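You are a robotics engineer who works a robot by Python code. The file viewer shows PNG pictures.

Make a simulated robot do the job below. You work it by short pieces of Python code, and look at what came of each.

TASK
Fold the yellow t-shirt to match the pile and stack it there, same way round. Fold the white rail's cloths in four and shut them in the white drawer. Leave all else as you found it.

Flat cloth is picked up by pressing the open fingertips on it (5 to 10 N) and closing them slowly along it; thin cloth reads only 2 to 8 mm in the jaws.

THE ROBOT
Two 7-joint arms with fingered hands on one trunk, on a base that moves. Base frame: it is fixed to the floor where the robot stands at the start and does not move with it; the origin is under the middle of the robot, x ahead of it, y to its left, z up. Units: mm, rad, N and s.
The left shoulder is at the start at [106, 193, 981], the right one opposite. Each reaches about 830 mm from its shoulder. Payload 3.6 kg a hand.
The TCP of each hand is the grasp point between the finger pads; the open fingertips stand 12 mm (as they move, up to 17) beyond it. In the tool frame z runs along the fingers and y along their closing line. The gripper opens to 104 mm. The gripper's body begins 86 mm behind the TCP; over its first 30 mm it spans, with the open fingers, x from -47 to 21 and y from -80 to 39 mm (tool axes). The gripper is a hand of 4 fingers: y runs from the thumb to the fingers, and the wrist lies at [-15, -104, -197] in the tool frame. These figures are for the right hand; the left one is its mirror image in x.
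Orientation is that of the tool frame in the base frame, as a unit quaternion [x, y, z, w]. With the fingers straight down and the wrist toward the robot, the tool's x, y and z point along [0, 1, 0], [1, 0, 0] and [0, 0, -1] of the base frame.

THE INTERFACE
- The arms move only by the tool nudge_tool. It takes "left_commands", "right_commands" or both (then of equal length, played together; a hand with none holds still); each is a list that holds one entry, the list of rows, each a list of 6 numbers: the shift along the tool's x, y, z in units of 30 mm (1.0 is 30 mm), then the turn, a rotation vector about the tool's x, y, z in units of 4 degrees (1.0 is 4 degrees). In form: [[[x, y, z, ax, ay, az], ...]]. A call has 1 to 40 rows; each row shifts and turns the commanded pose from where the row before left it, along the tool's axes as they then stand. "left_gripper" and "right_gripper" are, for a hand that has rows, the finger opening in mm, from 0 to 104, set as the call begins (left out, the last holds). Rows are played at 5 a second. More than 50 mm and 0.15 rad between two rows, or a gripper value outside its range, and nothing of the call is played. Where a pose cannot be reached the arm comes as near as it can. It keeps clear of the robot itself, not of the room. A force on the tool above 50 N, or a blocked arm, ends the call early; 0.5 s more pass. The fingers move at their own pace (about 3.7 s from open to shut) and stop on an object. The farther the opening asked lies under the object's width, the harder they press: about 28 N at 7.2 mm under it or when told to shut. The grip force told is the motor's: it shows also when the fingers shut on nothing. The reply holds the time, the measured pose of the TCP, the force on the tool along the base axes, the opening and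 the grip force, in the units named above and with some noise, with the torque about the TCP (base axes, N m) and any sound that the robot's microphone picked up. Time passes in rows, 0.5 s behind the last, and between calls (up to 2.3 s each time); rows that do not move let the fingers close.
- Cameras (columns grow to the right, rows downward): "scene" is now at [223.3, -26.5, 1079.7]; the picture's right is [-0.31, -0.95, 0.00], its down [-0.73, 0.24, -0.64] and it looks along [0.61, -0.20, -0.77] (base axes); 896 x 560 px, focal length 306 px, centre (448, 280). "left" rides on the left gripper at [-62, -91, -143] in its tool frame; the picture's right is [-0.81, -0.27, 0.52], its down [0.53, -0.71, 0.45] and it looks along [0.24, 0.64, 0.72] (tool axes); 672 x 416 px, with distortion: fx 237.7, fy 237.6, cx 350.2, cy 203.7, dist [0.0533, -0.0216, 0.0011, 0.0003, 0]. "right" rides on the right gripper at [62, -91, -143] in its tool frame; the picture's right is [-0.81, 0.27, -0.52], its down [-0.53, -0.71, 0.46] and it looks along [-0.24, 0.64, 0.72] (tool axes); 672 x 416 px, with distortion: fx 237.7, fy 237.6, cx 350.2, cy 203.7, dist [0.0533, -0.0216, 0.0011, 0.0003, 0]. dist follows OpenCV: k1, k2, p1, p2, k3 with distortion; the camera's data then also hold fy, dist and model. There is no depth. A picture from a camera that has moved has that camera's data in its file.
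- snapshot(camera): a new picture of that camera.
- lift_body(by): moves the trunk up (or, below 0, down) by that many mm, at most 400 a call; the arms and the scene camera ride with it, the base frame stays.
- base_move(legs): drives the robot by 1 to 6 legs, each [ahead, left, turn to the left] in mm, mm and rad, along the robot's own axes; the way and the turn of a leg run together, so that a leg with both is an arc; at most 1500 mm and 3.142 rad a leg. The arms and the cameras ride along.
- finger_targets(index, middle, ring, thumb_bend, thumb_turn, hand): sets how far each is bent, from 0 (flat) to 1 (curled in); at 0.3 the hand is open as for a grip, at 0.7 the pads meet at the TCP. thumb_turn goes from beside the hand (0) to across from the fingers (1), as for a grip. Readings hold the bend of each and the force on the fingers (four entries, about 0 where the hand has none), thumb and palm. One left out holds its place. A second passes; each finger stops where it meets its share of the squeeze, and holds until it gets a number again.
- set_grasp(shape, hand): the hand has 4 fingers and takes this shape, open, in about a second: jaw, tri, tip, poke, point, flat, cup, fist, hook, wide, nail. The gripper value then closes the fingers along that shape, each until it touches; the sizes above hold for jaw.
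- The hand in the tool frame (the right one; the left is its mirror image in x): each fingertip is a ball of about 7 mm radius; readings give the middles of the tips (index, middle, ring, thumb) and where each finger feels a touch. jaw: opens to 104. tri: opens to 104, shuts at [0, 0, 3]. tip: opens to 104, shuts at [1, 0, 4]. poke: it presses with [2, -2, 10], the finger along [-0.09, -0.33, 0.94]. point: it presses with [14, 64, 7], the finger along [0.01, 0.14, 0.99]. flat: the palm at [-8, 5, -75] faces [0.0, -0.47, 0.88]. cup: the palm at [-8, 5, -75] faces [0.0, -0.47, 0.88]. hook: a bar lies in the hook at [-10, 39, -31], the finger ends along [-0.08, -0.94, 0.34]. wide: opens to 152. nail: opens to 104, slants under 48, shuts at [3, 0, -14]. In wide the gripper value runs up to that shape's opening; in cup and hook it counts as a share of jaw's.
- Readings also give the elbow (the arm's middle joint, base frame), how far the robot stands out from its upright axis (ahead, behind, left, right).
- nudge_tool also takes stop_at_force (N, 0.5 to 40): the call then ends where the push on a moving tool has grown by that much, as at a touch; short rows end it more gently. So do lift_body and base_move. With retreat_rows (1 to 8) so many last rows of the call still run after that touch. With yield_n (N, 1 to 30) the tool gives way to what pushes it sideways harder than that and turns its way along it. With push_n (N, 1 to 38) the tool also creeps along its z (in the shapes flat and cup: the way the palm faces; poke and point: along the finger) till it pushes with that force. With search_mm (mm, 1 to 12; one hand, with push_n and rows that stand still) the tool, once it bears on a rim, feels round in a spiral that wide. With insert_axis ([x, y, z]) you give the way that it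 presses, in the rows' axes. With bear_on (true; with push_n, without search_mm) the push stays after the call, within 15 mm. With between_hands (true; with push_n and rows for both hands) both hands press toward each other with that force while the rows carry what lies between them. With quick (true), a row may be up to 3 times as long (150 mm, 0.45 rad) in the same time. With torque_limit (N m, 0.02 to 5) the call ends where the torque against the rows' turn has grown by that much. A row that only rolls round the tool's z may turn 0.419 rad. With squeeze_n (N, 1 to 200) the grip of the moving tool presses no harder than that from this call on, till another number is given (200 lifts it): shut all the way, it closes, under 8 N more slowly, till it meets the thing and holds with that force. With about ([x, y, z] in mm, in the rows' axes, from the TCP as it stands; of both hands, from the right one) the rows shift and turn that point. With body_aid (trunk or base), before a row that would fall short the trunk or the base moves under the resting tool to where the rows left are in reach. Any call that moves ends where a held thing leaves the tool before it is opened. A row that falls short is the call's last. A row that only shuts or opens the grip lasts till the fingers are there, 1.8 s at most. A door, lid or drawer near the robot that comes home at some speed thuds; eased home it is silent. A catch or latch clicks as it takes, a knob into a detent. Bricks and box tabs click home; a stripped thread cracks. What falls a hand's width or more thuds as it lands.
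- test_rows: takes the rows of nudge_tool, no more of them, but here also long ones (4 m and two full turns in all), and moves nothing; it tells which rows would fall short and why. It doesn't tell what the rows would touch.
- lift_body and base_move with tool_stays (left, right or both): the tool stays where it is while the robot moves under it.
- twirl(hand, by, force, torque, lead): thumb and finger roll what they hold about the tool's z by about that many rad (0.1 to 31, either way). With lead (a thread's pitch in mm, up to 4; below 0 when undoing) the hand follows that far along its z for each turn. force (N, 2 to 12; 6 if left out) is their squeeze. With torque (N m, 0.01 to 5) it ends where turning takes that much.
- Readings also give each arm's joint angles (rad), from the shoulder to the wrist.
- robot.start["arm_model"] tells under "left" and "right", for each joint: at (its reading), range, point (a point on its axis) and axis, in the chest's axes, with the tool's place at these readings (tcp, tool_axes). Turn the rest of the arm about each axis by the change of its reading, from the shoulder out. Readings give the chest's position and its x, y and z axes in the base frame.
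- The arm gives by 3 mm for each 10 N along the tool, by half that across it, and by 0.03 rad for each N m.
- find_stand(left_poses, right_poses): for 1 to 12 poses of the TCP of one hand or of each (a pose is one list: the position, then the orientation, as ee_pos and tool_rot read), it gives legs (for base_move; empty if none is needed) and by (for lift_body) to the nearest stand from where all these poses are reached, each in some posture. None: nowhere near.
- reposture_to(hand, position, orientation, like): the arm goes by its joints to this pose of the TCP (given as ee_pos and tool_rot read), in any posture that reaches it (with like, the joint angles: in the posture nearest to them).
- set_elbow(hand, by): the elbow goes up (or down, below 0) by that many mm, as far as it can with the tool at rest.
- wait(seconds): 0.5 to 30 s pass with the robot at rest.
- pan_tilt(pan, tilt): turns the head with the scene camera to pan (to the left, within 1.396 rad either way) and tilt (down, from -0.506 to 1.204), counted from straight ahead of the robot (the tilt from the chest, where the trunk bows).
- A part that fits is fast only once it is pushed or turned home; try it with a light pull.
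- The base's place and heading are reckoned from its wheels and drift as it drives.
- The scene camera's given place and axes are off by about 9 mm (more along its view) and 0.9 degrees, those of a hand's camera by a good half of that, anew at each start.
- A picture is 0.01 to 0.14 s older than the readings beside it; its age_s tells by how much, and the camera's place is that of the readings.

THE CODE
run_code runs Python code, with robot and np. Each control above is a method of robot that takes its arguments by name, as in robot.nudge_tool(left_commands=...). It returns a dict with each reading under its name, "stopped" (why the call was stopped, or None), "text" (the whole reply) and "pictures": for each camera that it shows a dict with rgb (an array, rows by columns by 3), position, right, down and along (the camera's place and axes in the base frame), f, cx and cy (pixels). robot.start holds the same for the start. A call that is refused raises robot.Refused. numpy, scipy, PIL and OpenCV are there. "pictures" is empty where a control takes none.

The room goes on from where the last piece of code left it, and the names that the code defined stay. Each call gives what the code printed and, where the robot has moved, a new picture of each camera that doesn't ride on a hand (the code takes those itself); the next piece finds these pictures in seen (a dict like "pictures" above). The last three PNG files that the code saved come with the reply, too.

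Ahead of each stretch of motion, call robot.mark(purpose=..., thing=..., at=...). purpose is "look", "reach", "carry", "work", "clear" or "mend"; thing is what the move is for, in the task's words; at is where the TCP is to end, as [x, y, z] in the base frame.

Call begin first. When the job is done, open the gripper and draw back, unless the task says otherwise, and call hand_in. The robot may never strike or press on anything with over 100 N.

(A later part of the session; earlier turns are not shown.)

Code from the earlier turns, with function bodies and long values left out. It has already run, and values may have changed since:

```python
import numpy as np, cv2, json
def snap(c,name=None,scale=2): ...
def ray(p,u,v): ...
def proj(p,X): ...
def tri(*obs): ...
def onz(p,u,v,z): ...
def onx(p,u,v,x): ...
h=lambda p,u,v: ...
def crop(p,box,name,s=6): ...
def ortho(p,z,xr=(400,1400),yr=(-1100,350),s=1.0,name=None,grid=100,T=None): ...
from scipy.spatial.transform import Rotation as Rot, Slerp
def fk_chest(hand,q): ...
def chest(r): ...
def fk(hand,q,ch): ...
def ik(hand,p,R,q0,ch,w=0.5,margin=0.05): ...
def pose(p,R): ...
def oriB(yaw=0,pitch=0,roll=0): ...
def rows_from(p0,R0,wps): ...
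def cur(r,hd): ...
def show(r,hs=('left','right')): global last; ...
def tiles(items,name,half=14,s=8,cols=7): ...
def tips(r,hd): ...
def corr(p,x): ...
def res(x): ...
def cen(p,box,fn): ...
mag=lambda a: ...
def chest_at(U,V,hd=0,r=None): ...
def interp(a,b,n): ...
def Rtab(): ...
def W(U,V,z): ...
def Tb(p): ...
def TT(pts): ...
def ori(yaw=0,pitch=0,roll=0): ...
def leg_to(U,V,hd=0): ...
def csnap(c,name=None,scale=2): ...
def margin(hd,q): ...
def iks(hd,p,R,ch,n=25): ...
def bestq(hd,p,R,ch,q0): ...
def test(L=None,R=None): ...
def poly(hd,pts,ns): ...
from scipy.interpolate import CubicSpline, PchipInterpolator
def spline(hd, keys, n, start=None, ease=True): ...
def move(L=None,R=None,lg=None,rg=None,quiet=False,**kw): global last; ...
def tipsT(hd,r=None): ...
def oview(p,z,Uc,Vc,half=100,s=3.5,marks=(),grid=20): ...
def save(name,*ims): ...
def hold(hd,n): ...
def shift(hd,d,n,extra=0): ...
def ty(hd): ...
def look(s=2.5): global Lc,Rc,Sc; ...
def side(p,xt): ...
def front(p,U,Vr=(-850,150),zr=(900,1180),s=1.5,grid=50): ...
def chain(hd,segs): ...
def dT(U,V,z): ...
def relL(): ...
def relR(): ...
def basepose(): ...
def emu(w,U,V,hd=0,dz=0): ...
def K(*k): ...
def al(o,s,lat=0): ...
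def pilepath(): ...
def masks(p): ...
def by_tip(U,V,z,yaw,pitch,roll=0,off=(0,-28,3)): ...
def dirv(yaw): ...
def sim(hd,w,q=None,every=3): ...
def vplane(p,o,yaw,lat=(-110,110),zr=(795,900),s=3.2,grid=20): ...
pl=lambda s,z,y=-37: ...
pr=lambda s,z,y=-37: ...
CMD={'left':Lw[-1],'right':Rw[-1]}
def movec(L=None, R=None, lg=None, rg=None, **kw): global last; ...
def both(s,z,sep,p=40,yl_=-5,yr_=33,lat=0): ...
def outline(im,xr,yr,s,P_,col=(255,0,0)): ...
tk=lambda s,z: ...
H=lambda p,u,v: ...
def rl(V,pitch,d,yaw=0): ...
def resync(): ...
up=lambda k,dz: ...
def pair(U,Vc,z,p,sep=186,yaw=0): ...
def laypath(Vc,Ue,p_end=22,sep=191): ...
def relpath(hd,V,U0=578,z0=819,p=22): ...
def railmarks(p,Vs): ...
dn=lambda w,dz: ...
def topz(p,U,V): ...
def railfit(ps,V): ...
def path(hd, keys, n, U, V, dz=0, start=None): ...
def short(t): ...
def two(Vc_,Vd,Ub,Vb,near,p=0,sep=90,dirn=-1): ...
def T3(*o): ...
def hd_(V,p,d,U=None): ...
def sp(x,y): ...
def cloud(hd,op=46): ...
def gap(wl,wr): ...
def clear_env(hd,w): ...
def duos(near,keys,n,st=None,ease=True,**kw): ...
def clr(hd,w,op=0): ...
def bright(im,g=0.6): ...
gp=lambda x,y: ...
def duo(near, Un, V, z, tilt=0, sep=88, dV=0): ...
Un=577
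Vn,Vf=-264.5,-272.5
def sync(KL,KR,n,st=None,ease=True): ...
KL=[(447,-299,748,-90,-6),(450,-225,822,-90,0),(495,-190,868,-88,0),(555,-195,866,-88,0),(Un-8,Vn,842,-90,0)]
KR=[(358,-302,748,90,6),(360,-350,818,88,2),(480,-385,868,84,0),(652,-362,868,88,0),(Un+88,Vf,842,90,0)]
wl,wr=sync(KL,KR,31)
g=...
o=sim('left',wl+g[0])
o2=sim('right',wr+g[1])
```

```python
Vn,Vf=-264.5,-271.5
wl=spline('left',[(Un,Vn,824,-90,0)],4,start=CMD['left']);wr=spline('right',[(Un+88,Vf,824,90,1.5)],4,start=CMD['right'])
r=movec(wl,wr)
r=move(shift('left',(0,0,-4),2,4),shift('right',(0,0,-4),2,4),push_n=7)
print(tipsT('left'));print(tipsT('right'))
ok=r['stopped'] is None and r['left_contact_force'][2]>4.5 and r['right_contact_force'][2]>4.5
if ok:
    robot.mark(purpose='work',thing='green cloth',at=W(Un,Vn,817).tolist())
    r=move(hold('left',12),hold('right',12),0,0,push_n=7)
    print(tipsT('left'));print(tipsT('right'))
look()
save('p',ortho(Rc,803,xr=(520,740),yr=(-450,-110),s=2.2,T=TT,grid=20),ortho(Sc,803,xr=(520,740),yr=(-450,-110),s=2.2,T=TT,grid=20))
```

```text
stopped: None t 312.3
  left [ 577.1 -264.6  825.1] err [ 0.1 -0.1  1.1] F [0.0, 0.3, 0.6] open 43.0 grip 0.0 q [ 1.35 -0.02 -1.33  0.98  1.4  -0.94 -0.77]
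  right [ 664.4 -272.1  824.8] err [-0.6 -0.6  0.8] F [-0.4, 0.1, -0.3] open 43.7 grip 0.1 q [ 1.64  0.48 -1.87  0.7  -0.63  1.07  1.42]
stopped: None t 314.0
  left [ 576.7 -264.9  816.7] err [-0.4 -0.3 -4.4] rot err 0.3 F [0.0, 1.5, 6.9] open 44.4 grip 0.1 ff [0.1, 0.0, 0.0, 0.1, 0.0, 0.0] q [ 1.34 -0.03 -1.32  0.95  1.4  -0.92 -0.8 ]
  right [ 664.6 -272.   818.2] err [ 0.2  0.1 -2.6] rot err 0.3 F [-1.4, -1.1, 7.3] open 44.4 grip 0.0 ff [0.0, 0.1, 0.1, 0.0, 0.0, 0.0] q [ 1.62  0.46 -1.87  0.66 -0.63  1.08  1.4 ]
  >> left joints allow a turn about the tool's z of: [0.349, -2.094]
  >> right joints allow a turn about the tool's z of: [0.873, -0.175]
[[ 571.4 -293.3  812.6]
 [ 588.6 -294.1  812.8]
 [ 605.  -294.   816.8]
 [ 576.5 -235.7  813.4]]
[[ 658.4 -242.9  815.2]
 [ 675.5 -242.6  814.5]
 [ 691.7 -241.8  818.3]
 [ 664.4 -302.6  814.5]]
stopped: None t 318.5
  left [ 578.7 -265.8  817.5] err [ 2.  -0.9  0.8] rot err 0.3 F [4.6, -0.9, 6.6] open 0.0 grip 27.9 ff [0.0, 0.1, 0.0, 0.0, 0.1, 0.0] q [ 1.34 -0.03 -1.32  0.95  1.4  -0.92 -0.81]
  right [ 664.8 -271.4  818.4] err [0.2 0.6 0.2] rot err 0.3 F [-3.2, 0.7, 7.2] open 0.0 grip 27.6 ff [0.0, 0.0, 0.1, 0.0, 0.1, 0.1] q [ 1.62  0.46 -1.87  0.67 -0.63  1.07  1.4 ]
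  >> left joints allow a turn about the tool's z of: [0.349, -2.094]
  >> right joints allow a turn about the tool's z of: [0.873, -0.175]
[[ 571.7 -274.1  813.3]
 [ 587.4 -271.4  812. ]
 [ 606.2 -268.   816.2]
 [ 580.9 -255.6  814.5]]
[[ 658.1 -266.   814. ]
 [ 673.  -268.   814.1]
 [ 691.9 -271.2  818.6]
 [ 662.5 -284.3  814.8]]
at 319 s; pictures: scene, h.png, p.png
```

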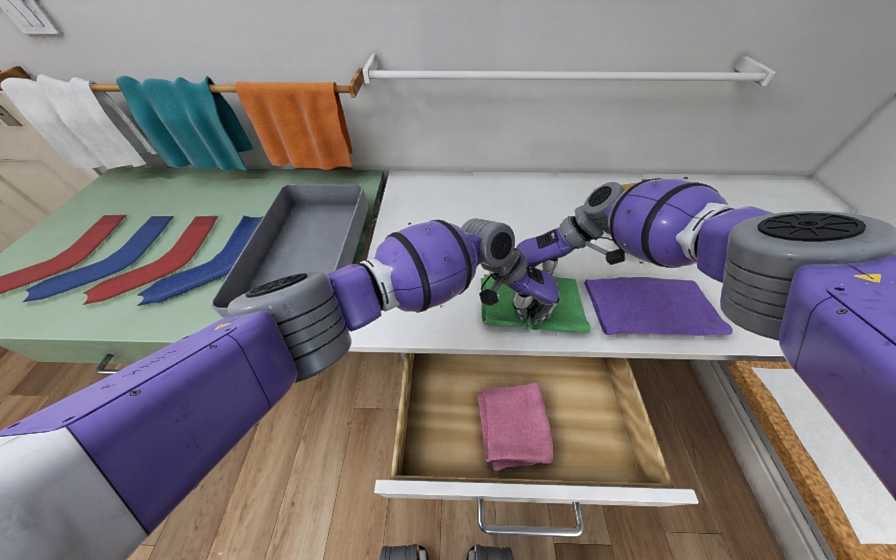

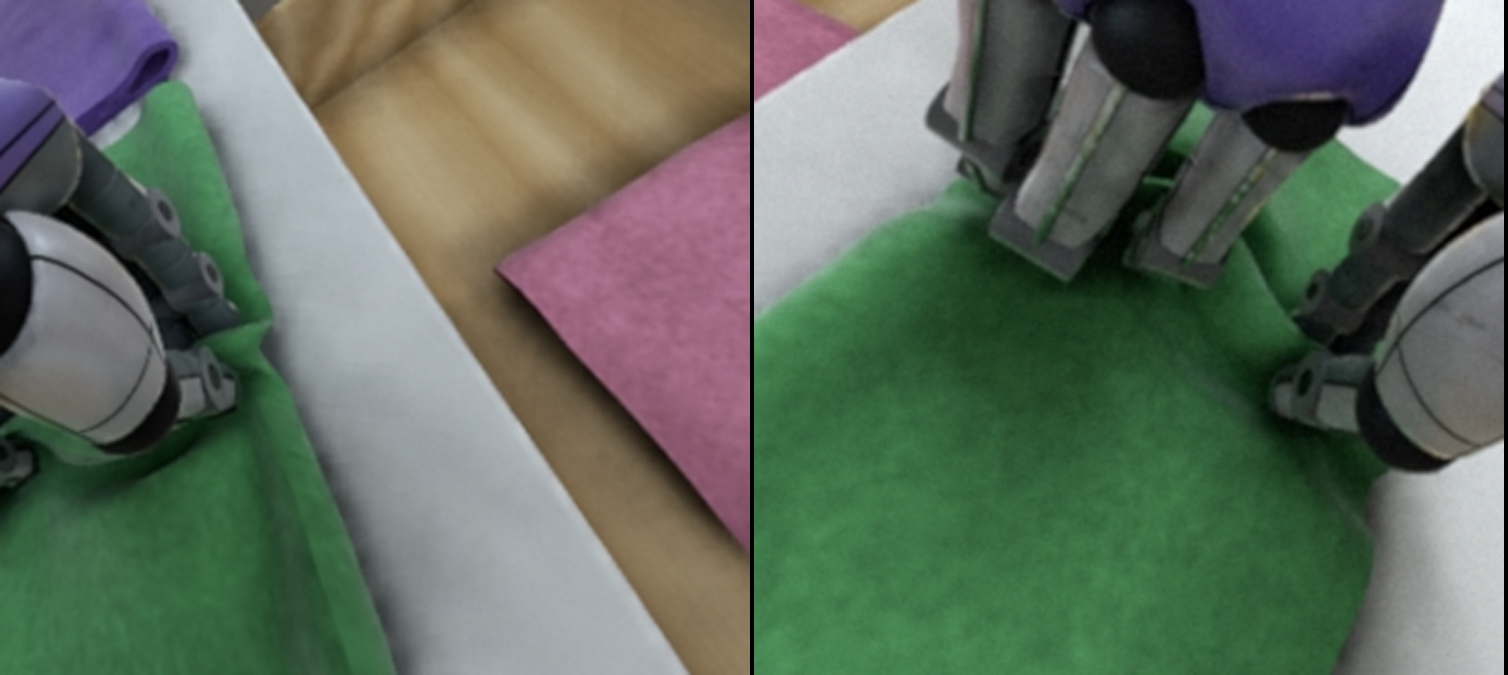

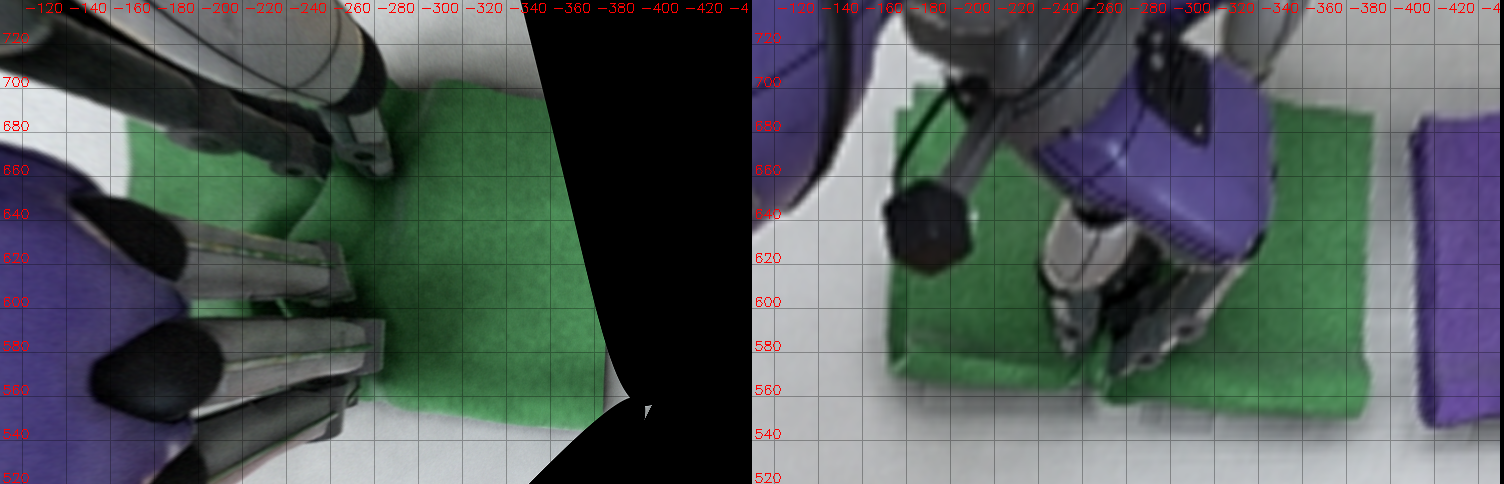

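```python
resync()
robot.mark(purpose='carry',thing='green cloth',at=W(360,-128,701).tolist())
a=duos('left',[(578.5,-266,872),(574,-262,930),(520,-200,950),(420,-40,946),(372,55,919),(363,73,864),(362,71,819)],36,sep=86,dV=-4.5)
g=duos('left',[(362,40,796),(362,-10,786,6),(361,-45,774,14),(360,-72,736,21),(360,-95,712,22),(360,-128,705,22)],12,st=(a[0][-1],a[1][-1]),dV=-3,sep=86)
print(short(test(a[0][1::2]+g[0],a[1][1::2]+g[1])))
print(clr('left',a[0][8:]),clr('right',a[1][8:]),min(gap(*a)))
r=movec(a[0],a[1],0,0)
look()
save('l',cv2.resize(Lc['rgb'],None,fx=1.2,fy=1.2),cv2.resize(Rc['rgb'],None,fx=1.2,fy=1.2))
save('g',cv2.resize(Sc['rgb'][340:540,290:500],None,fx=4,fy=4,interpolation=cv2.INTER_CUBIC))
```

```text
every row is in reach
{'panel': 73, 'table': 108, 'wl': 84, 'wr': 249, 'floor': 142} {'panel': 131, 'table': 28, 'wl': 81, 'wr': 237, 'floor': 140} 10
stopped: None t 326.1
  left [360.4  72.7 817. ] err [-1.6  1.7 -2. ] F [3.2, -0.6, -0.2] open 0.0 grip 27.8 q [ 0.94  1.27 -1.33  2.17  1.43 -0.68 -0.89]
  right [446.7  66.3 814.4] err [-1.3 -0.2 -4.6] F [-3.9, 0.6, -0.3] open 0.0 grip 27.9 q [ 2.03 -0.23 -2.54  1.58 -0.61 -0.08  2.42]
at 327 s; pictures: scene, h.png, l.png, g.png
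```

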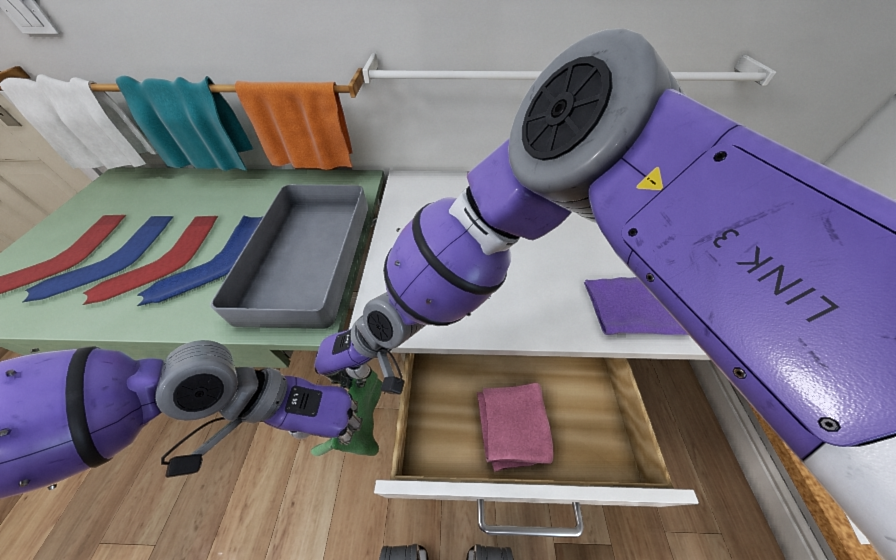

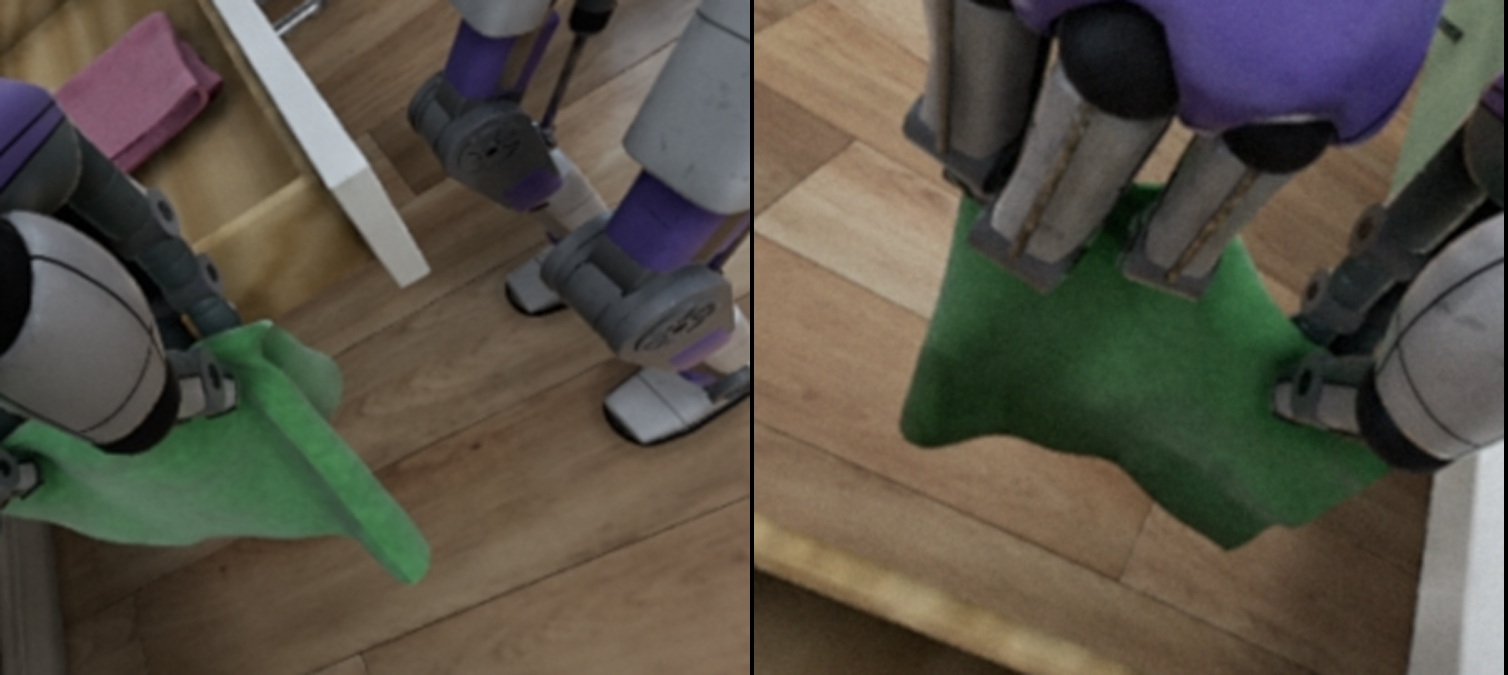

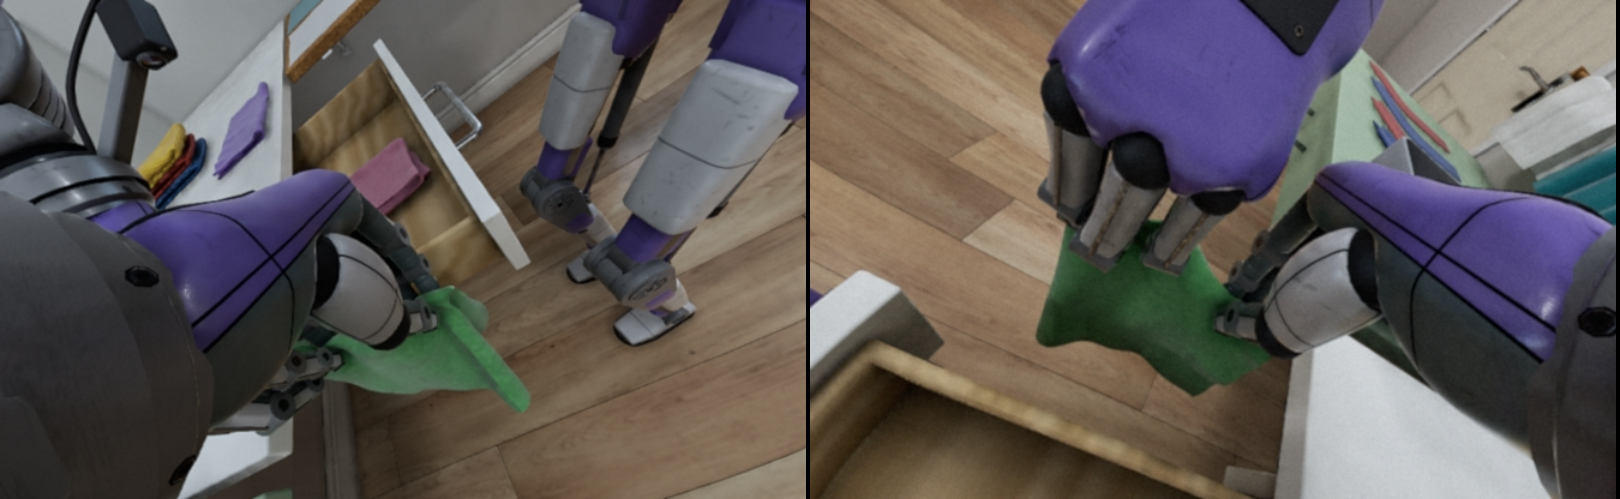

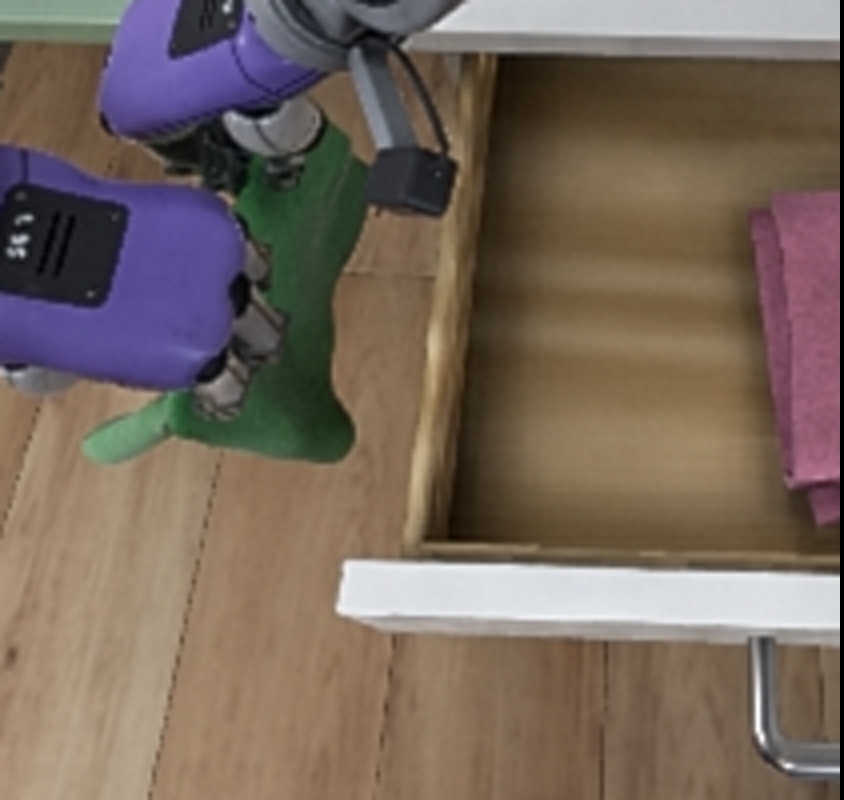

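```python
resync()
g=duos('left',[(362,40,792),(362,-10,782,6),(361,-45,770,14),(361,-72,732,21),(361,-95,709,22),(361,-127,701,22)],22,dV=-4,sep=84.5)
print(clr('left',g[0]),clr('right',g[1]),min(gap(*g)))
r=movec(g[0],g[1],0,0)
look()
save('l',bright(cv2.resize(Lc['rgb'],None,fx=1.2,fy=1.2),.75),bright(cv2.resize(Rc['rgb'],None,fx=1.2,fy=1.2),.75))
save('p',bright(ortho(Lc,695,xr=(290,530),yr=(-220,20),s=3,T=TT,grid=20)),bright(ortho(Sc,695,xr=(290,530),yr=(-220,20),s=3,T=TT,grid=20)))
```

```text
{'panel': 26, 'table': 98, 'wl': 13, 'wr': 255, 'floor': 5} {'panel': 51, 'table': 13, 'wl': 17, 'wr': 128, 'floor': 5} 8
stopped: None t 331.7
  left [ 360.6 -127.9  701.7] err [-0.4 -0.9  0.7] F [1.6, 0.1, 0.9] open 0.0 grip 28.5 q [ 0.93  0.34 -1.51  1.7   0.65 -1.17 -0.18]
  right [ 445.3 -131.6  702.4] err [-0.2 -0.6  1.4] F [-2.6, 1.3, 1.6] open 0.0 grip 28.5 q [ 1.03  0.67 -1.58  1.36 -0.66  0.54  1.18]
at 332 s; pictures: scene, h.png, l.png, p.png
```

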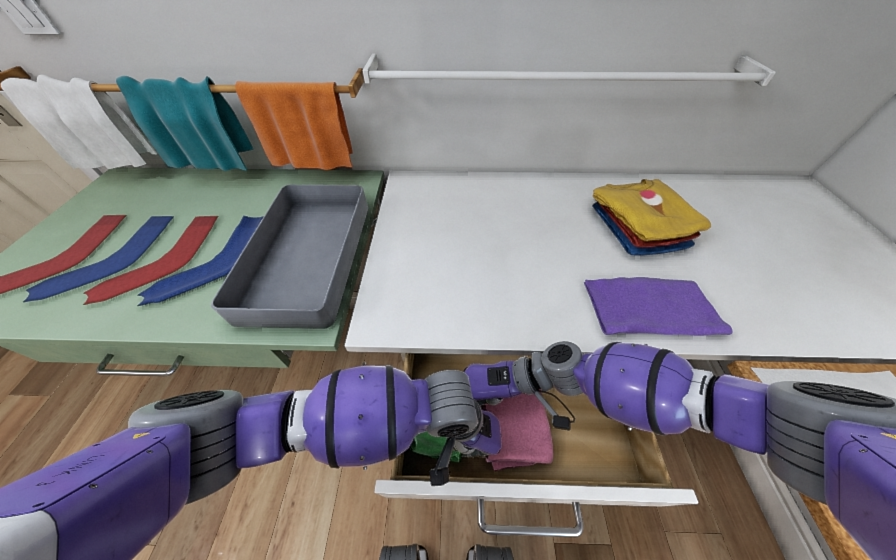

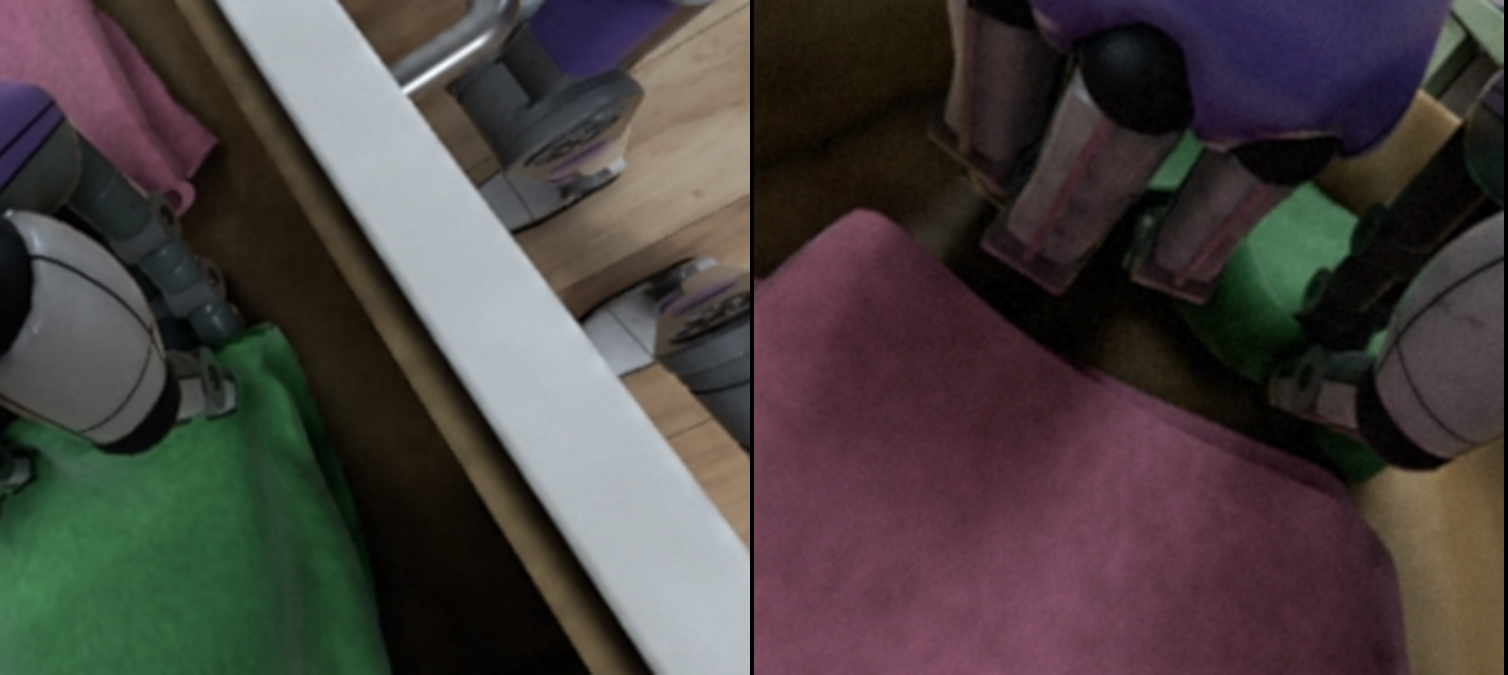

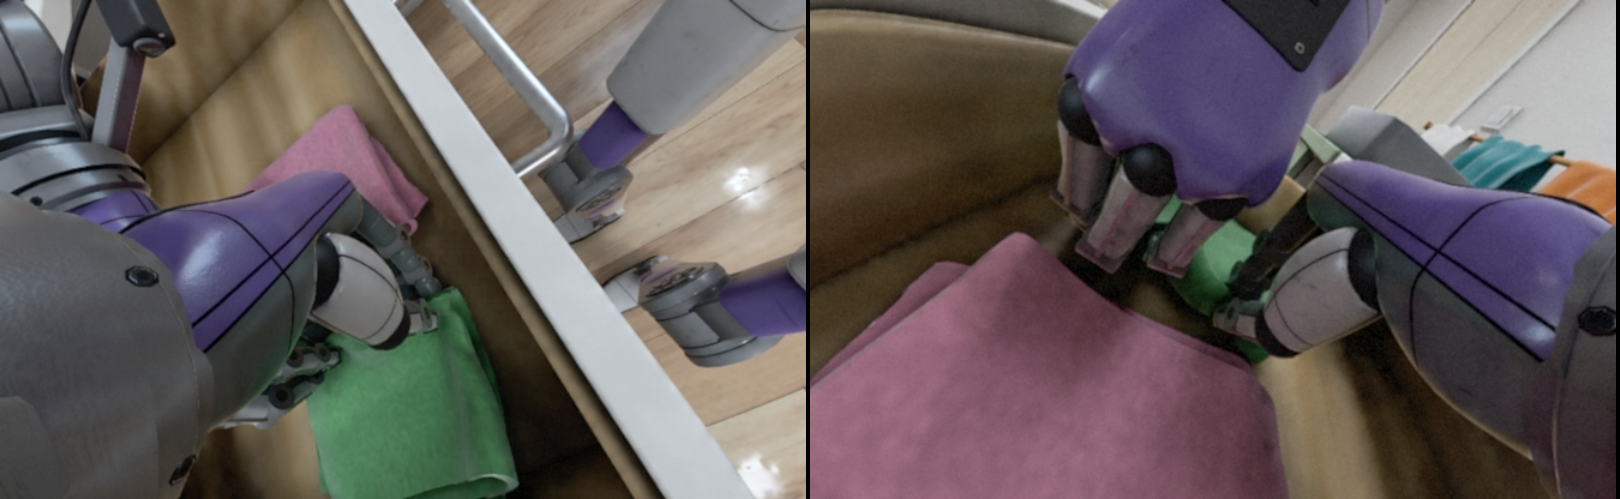

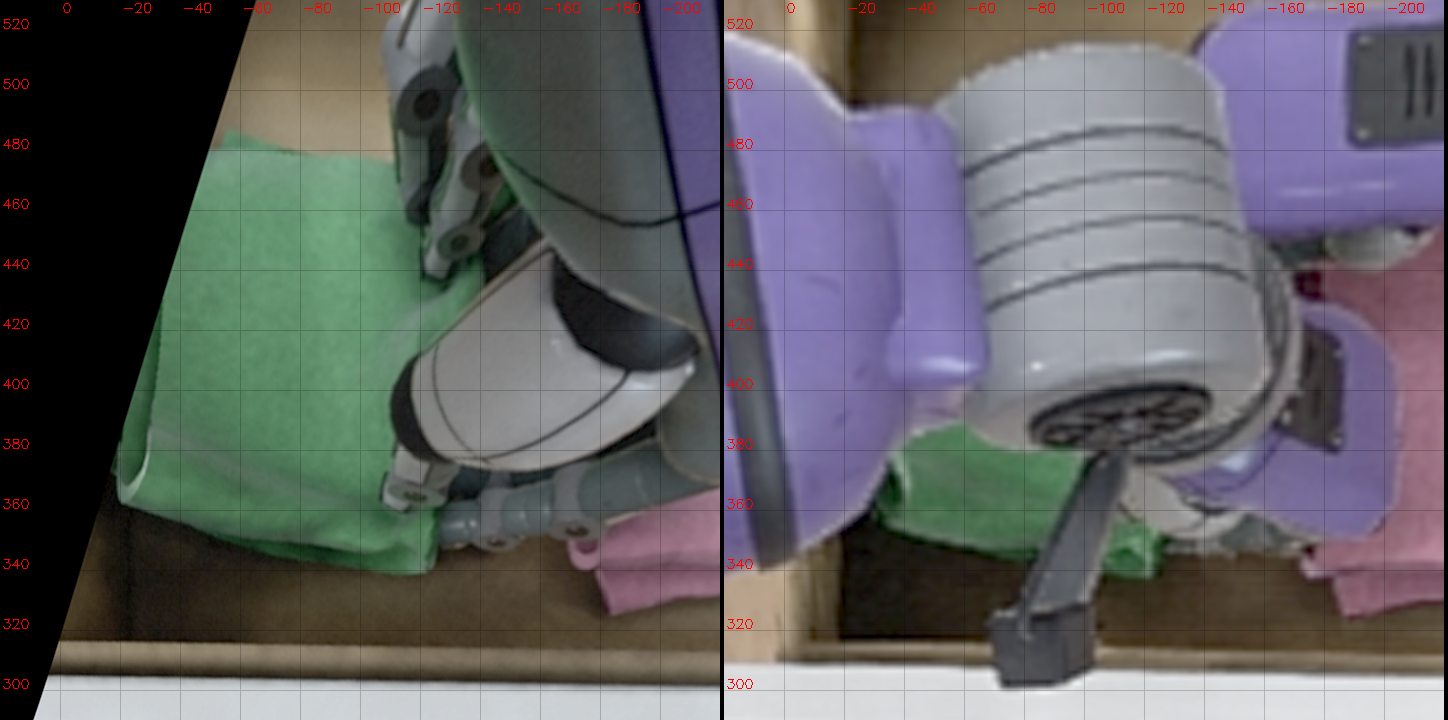

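```python
ims=[csnap('left')['rgb'].astype(float) for _ in range(4)];m=np.mean(ims,0).astype(np.uint8)
ims=[csnap('scene')['rgb'].astype(float) for _ in range(4)];ms=np.mean(ims,0).astype(np.uint8)
save('g',bright(cv2.resize(m[230:416,240:480],None,fx=4,fy=4,interpolation=cv2.INTER_CUBIC),.55),bright(cv2.resize(ms[410:490,385:465],None,fx=7,fy=7,interpolation=cv2.INTER_CUBIC),.55))
print(Tb(Lc['position']))
```

```text
[300.3 -96.  872.3]
at 332 s; pictures: g.png
```

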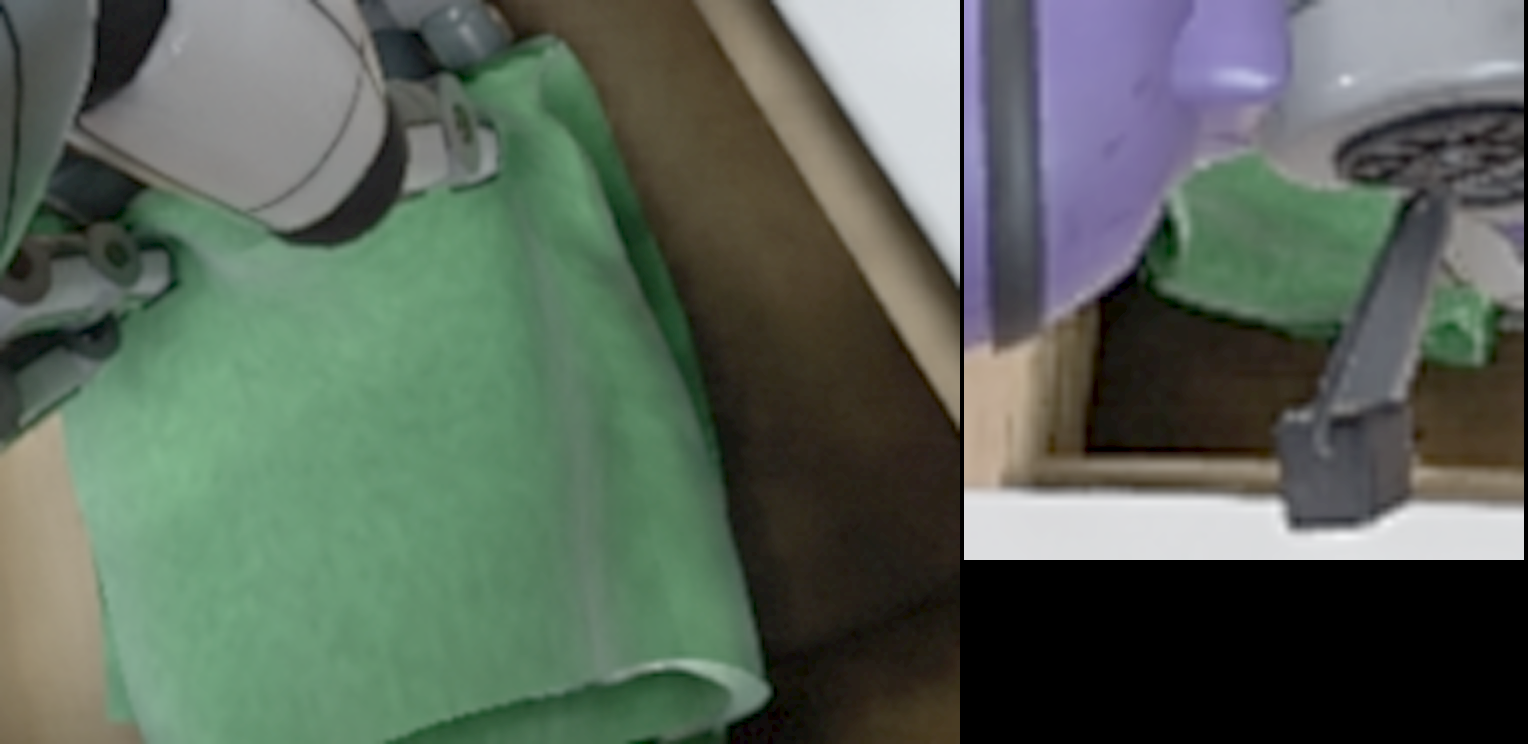

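```python
robot.mark(purpose='clear',thing='green cloth',at=W(361,-137,711).tolist())
c=duos('left',[(361,-133,704,16),(361,-137,711,9)],8,ease=False,dV=-3,sep=86)
r=movec(c[0],c[1],32,32)
look()
save('l',bright(cv2.resize(Lc['rgb'],None,fx=1.2,fy=1.2),.7),bright(cv2.resize(Rc['rgb'],None,fx=1.2,fy=1.2),.7))
save('p',ortho(Sc,803,xr=(520,740),yr=(-700,-380),s=3.5,T=TT,grid=20))
```

```text
stopped: None t 333.9
  left [ 360.2 -138.2  711.5] err [-0.8 -1.2  0.5] F [-0.2, 0.5, 0.2] open 31.5 grip 0.0 q [ 0.89  0.46 -1.47  1.78  0.71 -0.94 -0.27]
  right [ 446.6 -141.1  711.8] err [-0.4 -1.1  0.8] F [0.0, 0.2, -0.7] open 32.0 grip 0.1 q [ 1.38  0.65 -2.01  1.54 -0.85  0.26  1.62]
at 334 s; pictures: scene, h.png, l.png, p.png
```

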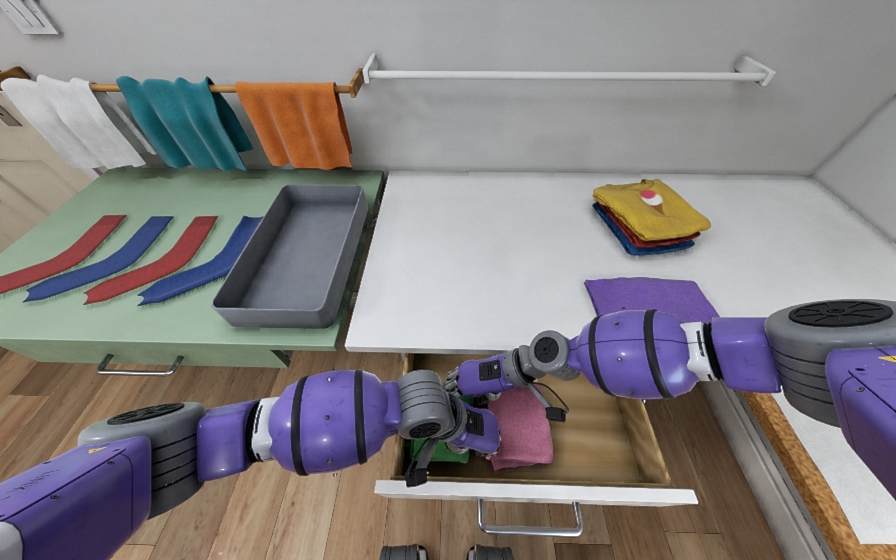

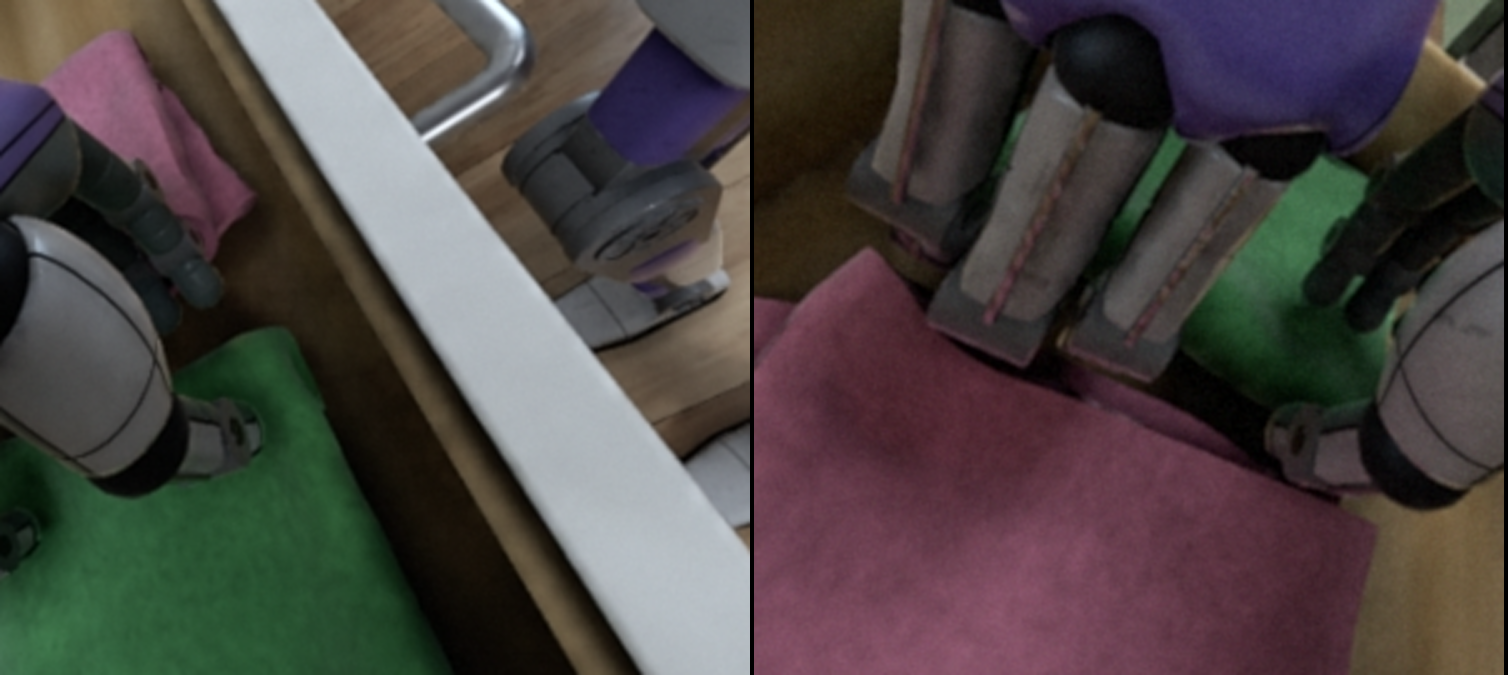

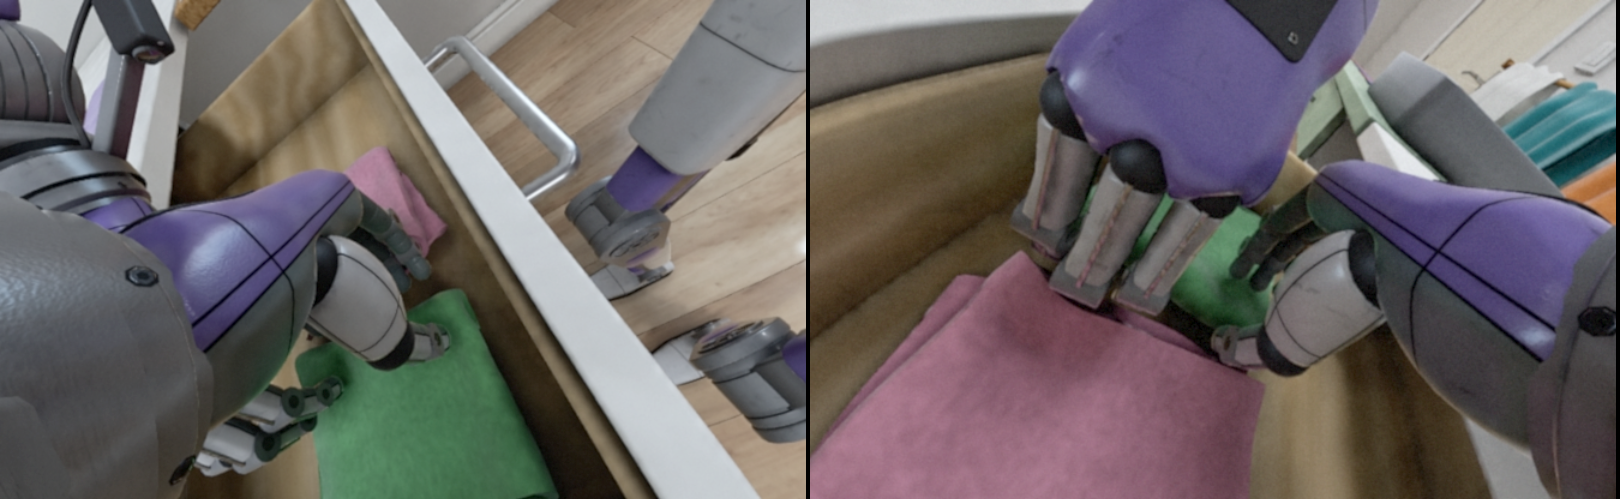

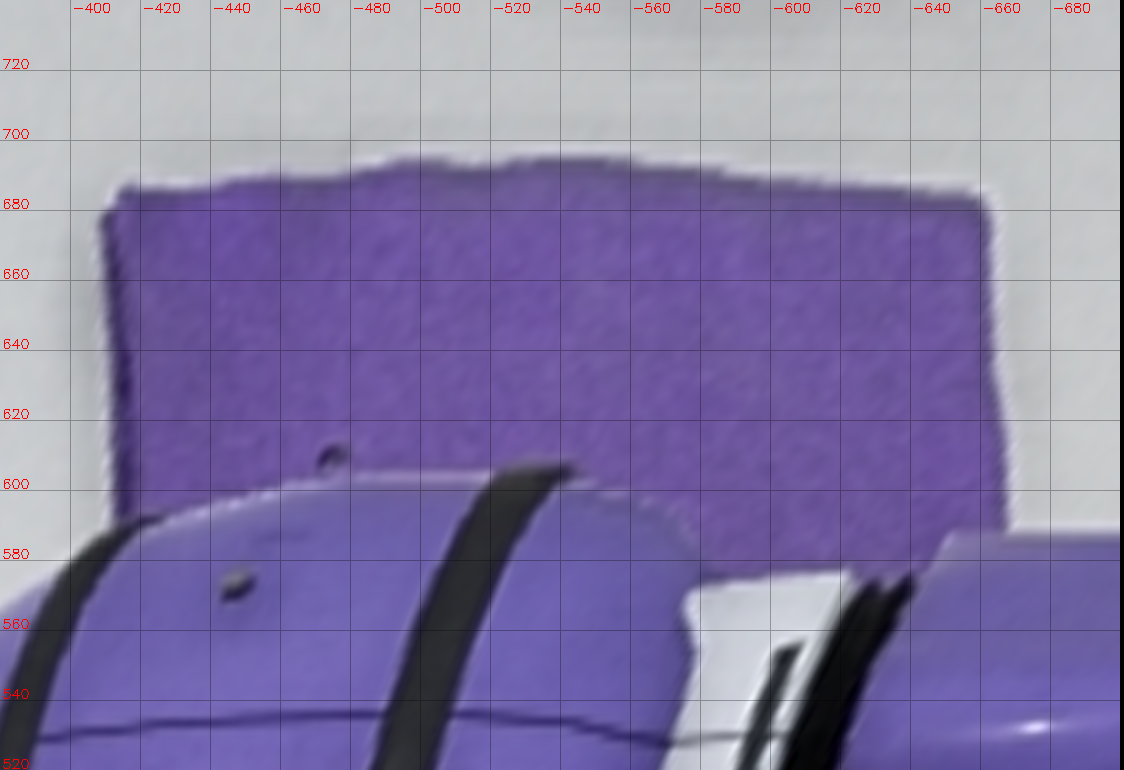

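```python
Vb=-380;dv=Vb+98
a=duos('left',[(361,-138,755,4),(385,-165,835,0),(480,-225,868,0),(569,-268,848,0)],20,dV=-3,sep=90)
print(short(test(*a)),clr('left',a[0][2:],44),clr('right',a[1][2:],44),min(gap(*a)))
st=(emu([a[0][-1]],100,-98)[0],emu([a[1][-1]],100,-98)[0])
ks=[duo('left',*k,dV=0) for k in [(569,-550,817),(569,-550,945),(365,-550,930),(358,-550,815),(358,-470,782,-6),(358,-405,732,-21),(358,-345,701,-22),(358,-335,790,0)]]
ns=[1,2,3,2,2,2,2,2]
wl=path('left',[k[0] for k in ks],ns,100,Vb,start=a[0][-1]);wr=path('right',[k[1] for k in ks],ns,100,Vb,start=a[1][-1])
print(short(test(a[0][1::2]+wl,a[1][1::2]+wr)))
wl2=path('left',[(330,-270,850,-55,8),(245,-175,795,-22,17),(240,-208,738,-4,27),(245,-208,704,0,30),(485,-211,704,0,30)],[2,3,2,1,4],100,Vb,start=wl[-1])
print(short(test(a[0][1::2]+wl+wl2,None)))
print(Tb(onz(Sc,728,362,800)))
```

```text
every row is in reach {'panel': 26, 'table': 38, 'wl': 63, 'wr': 176, 'floor': 53} {'panel': 109, 'table': 9, 'wl': 77, 'wr': 169, 'floor': 53} 11
every row is in reach
left hand would fall short: row 5, 6, 7, 8, 9, 10, 11, 12, 13, 14, 15, 16, 17, 18, 19 (row 5: the arm would meet the other arm; short by 16.0 mm and 0.0 rad; another posture of the arm reaches the last pose)
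[ 490.  -632.2  800. ]
at 334 s; pictures: scene
```

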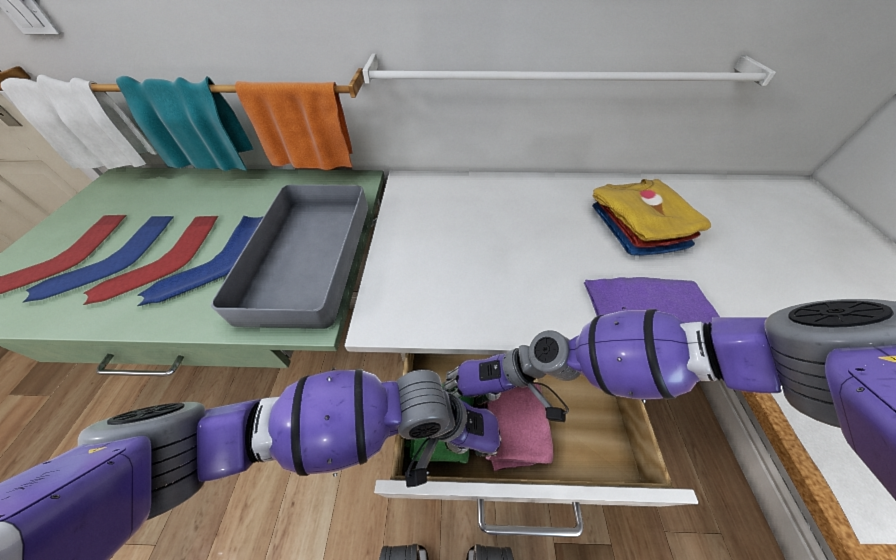

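```python
a=duos('left',[(360,-138,758,4),(370,-160,838,0),(470,-220,872,0),(569,-268,852,0)],20,dV=-3,sep=91)
print(clr('left',a[0][2:],44),clr('right',a[1][2:],44),min(gap(*a)))
wr2=path('right',[(400,-520,880,60,8)],[12],100,Vb,start=wr[-1])
t=short(test(a[0][1::2]+wl+wl2,a[1][1::2]+wr+wr2));print(t)
robot.mark(purpose='reach',thing='purple cloth',at=W(569,-550,817).tolist())
r=movec(a[0],a[1],32,32)
S0=csnap('scene')
save('d',bright(ortho(S0,695,xr=(290,530),yr=(-480,0),s=3,T=TT,grid=20)))
if r is not None and r['stopped'] is None:
    lg=leg_to(100,Vb,0);print(lg)
    r=robot.base_move(legs=[lg]);last=r;show(r);resync()
look()
save('p',ortho(Rc,803,xr=(520,740),yr=(-710,-370),s=2.2,T=TT,grid=20),ortho(Sc,803,xr=(520,740),yr=(-710,-370),s=2.2,T=TT,grid=20))
save('d',bright(ortho(S0,695,xr=(290,530),yr=(-480,0),s=1.55,T=TT,grid=20)),bright(ortho(Sc,695,xr=(290,530),yr=(-480,0),s=1.55,T=TT,grid=20)))
```

```text
{'panel': 25, 'table': 42, 'wl': 64, 'wr': 178, 'floor': 54} {'panel': 110, 'table': 11, 'wl': 77, 'wr': 172, 'floor': 54} 12
every row is in reach
stopped: None t 338.4
  left [ 569.4 -267.5  852.4] err [0.4 0.5 0.4] F [-0.1, 0.4, 0.5] open 31.5 grip 0.0 q [ 1.31  0.   -1.2   1.11  1.25 -1.04 -0.69]
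  right [ 659.8 -271.4  853.6] err [-0.2 -0.4  1.6] F [-0.7, 0.1, -0.3] open 32.0 grip 0.1 q [ 1.77  0.54 -2.03  0.9  -0.56  0.98  1.48]
[-1.7831346734211633, -279.2221085632702, -0.00014792189127310618]
stopped: None t 341.3
left T [ 567.  -556.2  852.2] F [-0.1, -0.1, 0.4] open 31.5 grip 0.0 ff [0.0, 0.0, 0.1, 0.0, 0.0, 0.0] elbow [ 407.2 -220.2 1067. ] q [1.306, 0.0, -1.201, 1.11, 1.253, -1.042, -0.688]
right T [ 658.  -560.8  853.3] F [-0.1, -0.1, -0.3] open 32.0 grip 0.0 ff [0.0, 0.0, 0.0, 0.1, 0.0, 0.0] elbow [ 421.5 -716.4 1184. ] q [1.773, 0.541, -2.033, 0.895, -0.565, 0.983, 1.485]
   trunk travel left (down, up): [-468.0, 68.0]
   robot x, y, heading: [158.7, -360.0, 0.163]
   stands out: [620.0, 260.0, 260.0, 410.0]
   chest position: [190.5, -359.2, 1248.8]
   chest axes: [[0.9235, 0.1502, -0.353], [-0.1601, 0.9871, 0.0011], [0.3486, 0.0555, 0.9356]]
   head pan, tilt: [0.0, 0.902]
at 341 s; pictures: scene, h.png, p.png, d.png
```

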